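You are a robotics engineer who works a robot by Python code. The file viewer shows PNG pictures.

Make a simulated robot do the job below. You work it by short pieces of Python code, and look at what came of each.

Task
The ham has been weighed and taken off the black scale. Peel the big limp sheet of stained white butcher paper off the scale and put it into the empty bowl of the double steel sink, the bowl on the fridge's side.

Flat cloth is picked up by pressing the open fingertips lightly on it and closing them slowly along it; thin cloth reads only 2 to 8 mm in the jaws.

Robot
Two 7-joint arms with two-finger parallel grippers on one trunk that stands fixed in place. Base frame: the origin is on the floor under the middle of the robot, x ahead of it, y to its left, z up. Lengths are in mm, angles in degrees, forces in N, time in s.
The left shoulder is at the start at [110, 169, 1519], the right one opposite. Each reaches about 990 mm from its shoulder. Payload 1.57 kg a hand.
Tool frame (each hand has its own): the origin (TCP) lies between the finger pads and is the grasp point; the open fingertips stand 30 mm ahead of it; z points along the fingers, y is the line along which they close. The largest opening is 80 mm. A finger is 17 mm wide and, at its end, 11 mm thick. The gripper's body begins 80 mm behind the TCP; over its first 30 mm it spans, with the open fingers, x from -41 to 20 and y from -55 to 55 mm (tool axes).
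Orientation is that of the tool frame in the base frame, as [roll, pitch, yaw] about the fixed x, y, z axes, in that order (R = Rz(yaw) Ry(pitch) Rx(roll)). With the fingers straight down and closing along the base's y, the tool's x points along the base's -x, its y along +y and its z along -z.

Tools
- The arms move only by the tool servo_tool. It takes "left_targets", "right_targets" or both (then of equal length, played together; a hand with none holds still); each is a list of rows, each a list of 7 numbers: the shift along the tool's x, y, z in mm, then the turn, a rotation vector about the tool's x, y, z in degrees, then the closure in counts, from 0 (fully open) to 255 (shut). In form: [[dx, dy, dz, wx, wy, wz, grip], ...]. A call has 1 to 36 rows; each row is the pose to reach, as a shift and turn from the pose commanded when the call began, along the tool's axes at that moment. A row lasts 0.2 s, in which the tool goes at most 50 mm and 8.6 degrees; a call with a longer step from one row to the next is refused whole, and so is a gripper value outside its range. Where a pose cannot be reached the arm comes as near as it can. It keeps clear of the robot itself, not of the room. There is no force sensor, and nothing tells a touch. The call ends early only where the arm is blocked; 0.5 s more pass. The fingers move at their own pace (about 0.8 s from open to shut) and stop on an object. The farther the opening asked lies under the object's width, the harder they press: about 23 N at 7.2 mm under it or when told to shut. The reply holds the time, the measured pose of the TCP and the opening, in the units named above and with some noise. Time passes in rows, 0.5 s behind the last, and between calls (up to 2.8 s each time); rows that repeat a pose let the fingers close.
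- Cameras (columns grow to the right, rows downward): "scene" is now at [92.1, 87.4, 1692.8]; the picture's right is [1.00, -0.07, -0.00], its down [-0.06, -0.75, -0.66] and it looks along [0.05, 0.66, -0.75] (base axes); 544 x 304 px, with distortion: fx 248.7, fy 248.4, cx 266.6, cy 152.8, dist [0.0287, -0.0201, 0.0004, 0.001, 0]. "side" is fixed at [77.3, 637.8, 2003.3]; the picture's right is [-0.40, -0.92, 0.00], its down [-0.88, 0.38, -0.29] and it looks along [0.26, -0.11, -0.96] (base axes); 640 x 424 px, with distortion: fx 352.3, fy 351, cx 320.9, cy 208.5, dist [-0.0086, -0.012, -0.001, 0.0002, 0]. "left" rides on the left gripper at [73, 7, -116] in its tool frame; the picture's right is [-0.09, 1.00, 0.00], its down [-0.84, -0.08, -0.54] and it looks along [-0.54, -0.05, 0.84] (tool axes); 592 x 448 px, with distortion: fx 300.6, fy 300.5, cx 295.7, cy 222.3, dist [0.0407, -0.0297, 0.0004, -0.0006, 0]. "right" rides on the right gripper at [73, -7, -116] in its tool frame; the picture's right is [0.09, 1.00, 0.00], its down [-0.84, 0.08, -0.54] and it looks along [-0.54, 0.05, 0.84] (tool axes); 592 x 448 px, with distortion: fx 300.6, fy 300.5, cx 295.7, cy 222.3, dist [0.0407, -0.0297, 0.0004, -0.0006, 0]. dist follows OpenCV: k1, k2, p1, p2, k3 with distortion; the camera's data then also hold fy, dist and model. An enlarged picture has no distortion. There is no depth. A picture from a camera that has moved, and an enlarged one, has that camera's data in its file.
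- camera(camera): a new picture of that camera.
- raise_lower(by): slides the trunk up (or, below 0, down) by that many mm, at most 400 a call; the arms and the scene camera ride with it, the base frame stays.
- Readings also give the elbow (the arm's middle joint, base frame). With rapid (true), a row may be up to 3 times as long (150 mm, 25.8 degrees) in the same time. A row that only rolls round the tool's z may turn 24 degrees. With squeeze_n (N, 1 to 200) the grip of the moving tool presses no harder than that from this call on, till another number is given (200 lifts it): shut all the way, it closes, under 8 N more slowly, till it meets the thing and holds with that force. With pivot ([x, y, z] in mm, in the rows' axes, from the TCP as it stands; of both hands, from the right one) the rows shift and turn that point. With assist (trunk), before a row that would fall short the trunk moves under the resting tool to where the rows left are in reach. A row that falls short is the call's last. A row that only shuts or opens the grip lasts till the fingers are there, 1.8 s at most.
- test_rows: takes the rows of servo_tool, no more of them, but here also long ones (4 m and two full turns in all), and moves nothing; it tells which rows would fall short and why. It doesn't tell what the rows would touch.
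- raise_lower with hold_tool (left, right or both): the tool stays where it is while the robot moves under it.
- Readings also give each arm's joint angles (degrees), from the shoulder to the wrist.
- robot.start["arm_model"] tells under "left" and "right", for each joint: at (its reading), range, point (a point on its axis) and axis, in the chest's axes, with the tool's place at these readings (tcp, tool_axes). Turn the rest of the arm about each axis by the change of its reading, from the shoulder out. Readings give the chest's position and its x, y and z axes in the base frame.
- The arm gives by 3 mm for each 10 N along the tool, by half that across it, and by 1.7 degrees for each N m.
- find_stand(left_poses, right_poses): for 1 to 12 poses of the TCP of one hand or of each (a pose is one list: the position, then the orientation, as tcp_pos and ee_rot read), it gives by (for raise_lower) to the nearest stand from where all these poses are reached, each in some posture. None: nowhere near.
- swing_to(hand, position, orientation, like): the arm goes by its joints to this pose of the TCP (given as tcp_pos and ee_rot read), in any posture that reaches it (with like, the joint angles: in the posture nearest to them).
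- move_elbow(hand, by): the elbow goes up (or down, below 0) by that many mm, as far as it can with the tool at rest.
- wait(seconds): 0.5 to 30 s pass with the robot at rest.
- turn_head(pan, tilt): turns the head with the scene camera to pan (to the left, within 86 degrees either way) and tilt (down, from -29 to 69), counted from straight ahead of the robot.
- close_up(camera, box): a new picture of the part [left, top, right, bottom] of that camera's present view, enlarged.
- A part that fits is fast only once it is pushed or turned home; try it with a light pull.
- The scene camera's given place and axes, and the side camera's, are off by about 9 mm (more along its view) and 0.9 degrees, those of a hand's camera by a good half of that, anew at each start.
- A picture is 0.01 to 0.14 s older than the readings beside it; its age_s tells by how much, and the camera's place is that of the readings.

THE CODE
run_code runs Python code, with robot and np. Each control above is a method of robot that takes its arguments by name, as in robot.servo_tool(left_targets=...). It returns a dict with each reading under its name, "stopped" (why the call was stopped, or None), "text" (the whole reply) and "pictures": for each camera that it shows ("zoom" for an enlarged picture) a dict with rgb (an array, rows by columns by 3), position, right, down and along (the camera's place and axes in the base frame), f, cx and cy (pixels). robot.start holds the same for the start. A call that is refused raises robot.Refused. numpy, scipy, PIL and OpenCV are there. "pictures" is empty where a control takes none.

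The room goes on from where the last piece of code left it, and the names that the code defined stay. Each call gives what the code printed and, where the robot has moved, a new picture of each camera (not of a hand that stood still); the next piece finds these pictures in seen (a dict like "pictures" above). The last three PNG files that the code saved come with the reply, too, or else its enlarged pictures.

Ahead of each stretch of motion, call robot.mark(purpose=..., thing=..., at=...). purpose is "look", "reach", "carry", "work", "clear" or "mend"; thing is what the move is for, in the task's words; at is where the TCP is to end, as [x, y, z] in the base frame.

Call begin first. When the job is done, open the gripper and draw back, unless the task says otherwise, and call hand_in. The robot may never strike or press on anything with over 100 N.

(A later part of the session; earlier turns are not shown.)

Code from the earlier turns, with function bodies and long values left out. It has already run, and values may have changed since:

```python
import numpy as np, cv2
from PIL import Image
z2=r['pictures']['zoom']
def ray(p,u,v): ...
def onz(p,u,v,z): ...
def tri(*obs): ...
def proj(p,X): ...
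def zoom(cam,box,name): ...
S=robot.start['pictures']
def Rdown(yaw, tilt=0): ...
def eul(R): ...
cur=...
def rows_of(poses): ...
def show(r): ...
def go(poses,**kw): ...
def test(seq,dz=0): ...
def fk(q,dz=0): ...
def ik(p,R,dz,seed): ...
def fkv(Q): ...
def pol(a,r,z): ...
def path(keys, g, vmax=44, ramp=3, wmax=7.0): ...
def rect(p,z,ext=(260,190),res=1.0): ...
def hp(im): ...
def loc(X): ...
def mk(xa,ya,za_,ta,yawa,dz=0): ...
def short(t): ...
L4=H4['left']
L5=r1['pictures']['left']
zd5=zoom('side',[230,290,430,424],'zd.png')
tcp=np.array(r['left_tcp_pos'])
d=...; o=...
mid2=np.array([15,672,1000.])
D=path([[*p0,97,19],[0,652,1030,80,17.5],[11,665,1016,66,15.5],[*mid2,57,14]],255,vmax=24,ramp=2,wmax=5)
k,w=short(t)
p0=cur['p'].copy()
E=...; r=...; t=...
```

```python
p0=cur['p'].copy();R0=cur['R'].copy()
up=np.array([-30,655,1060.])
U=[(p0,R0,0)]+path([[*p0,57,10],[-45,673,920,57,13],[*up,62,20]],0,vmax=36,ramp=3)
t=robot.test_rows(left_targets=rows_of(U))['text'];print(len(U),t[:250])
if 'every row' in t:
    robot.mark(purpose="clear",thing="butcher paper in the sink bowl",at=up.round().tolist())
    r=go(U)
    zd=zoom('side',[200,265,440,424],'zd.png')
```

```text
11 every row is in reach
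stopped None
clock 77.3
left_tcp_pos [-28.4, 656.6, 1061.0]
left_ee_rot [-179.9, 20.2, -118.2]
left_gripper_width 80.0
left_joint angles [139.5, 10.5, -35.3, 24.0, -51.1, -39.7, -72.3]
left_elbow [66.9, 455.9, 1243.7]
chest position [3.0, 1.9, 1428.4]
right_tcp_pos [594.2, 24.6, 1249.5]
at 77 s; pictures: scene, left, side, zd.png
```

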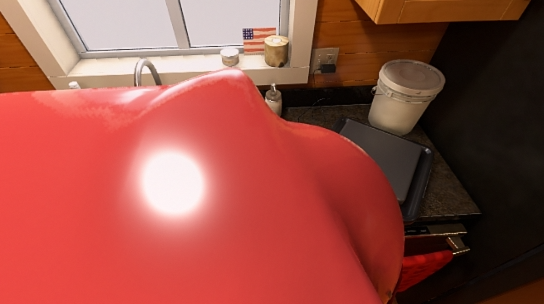

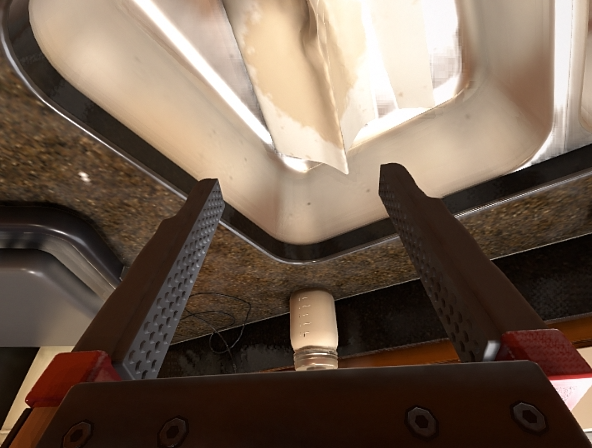

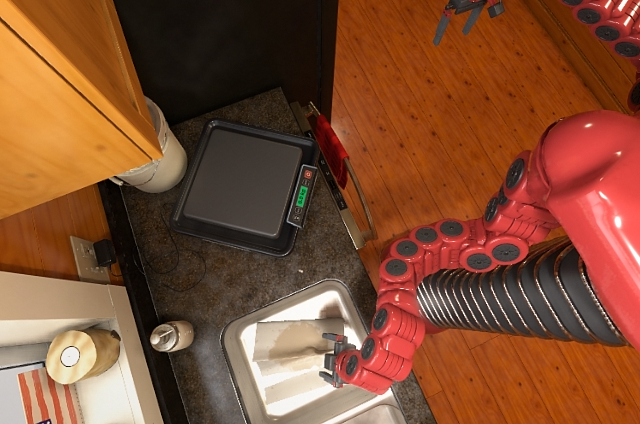

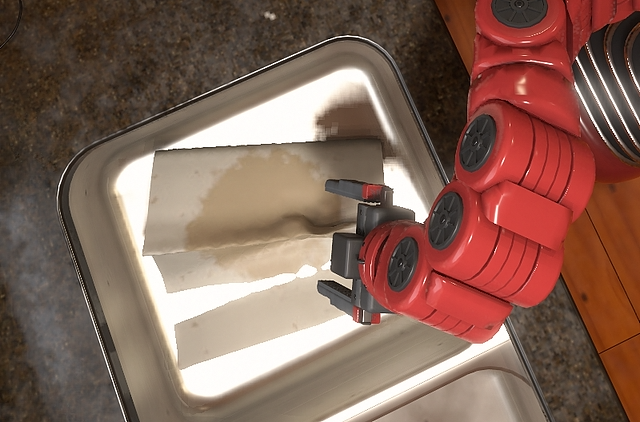

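```python
L6=robot.camera(camera='left')['pictures']['left'];S6=robot.camera(camera='side')['pictures']['side']
zd6=zoom('side',[200,265,440,424],'zd.png')
print('far tip of fold',tri((seen['left'],348,174),(zd,143,255)))
Image.fromarray(np.hstack([S['side']['rgb'][60:400,30:400],S6['rgb'][60:400,30:400]])).save('cmp.png')
Image.fromarray(L6['rgb']).save('l6.png')
```

```text
far tip of fold (array([ 23.9, 899. , 792.4]), [4.3, 4.3])
at 77 s; pictures: zd.png, cmp.png, l6.png
```

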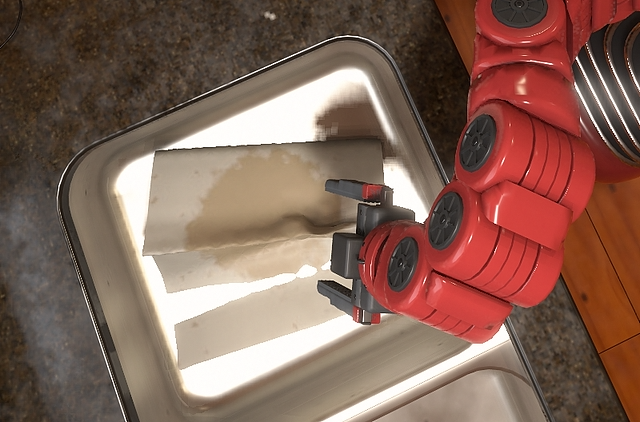

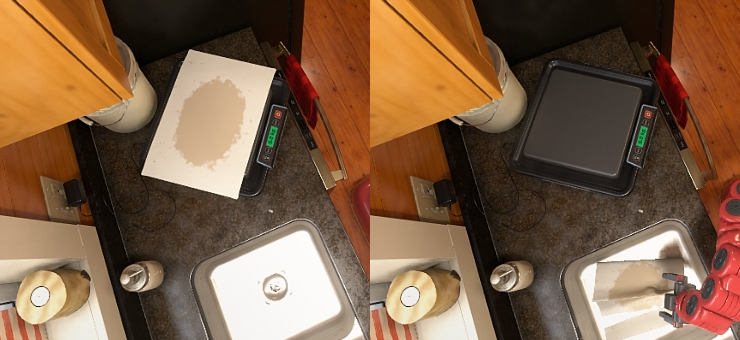

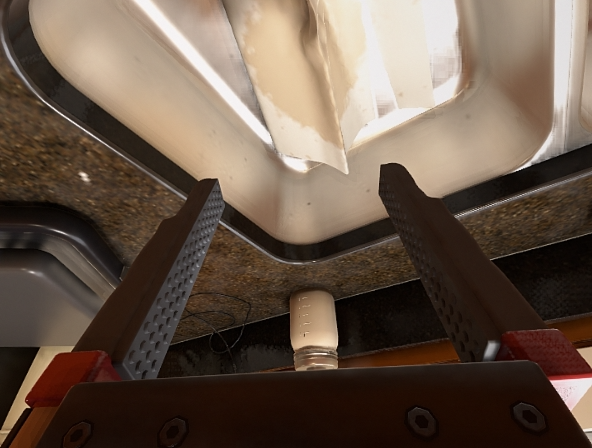

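Request:
hand_in()

```text
Handed in.
```

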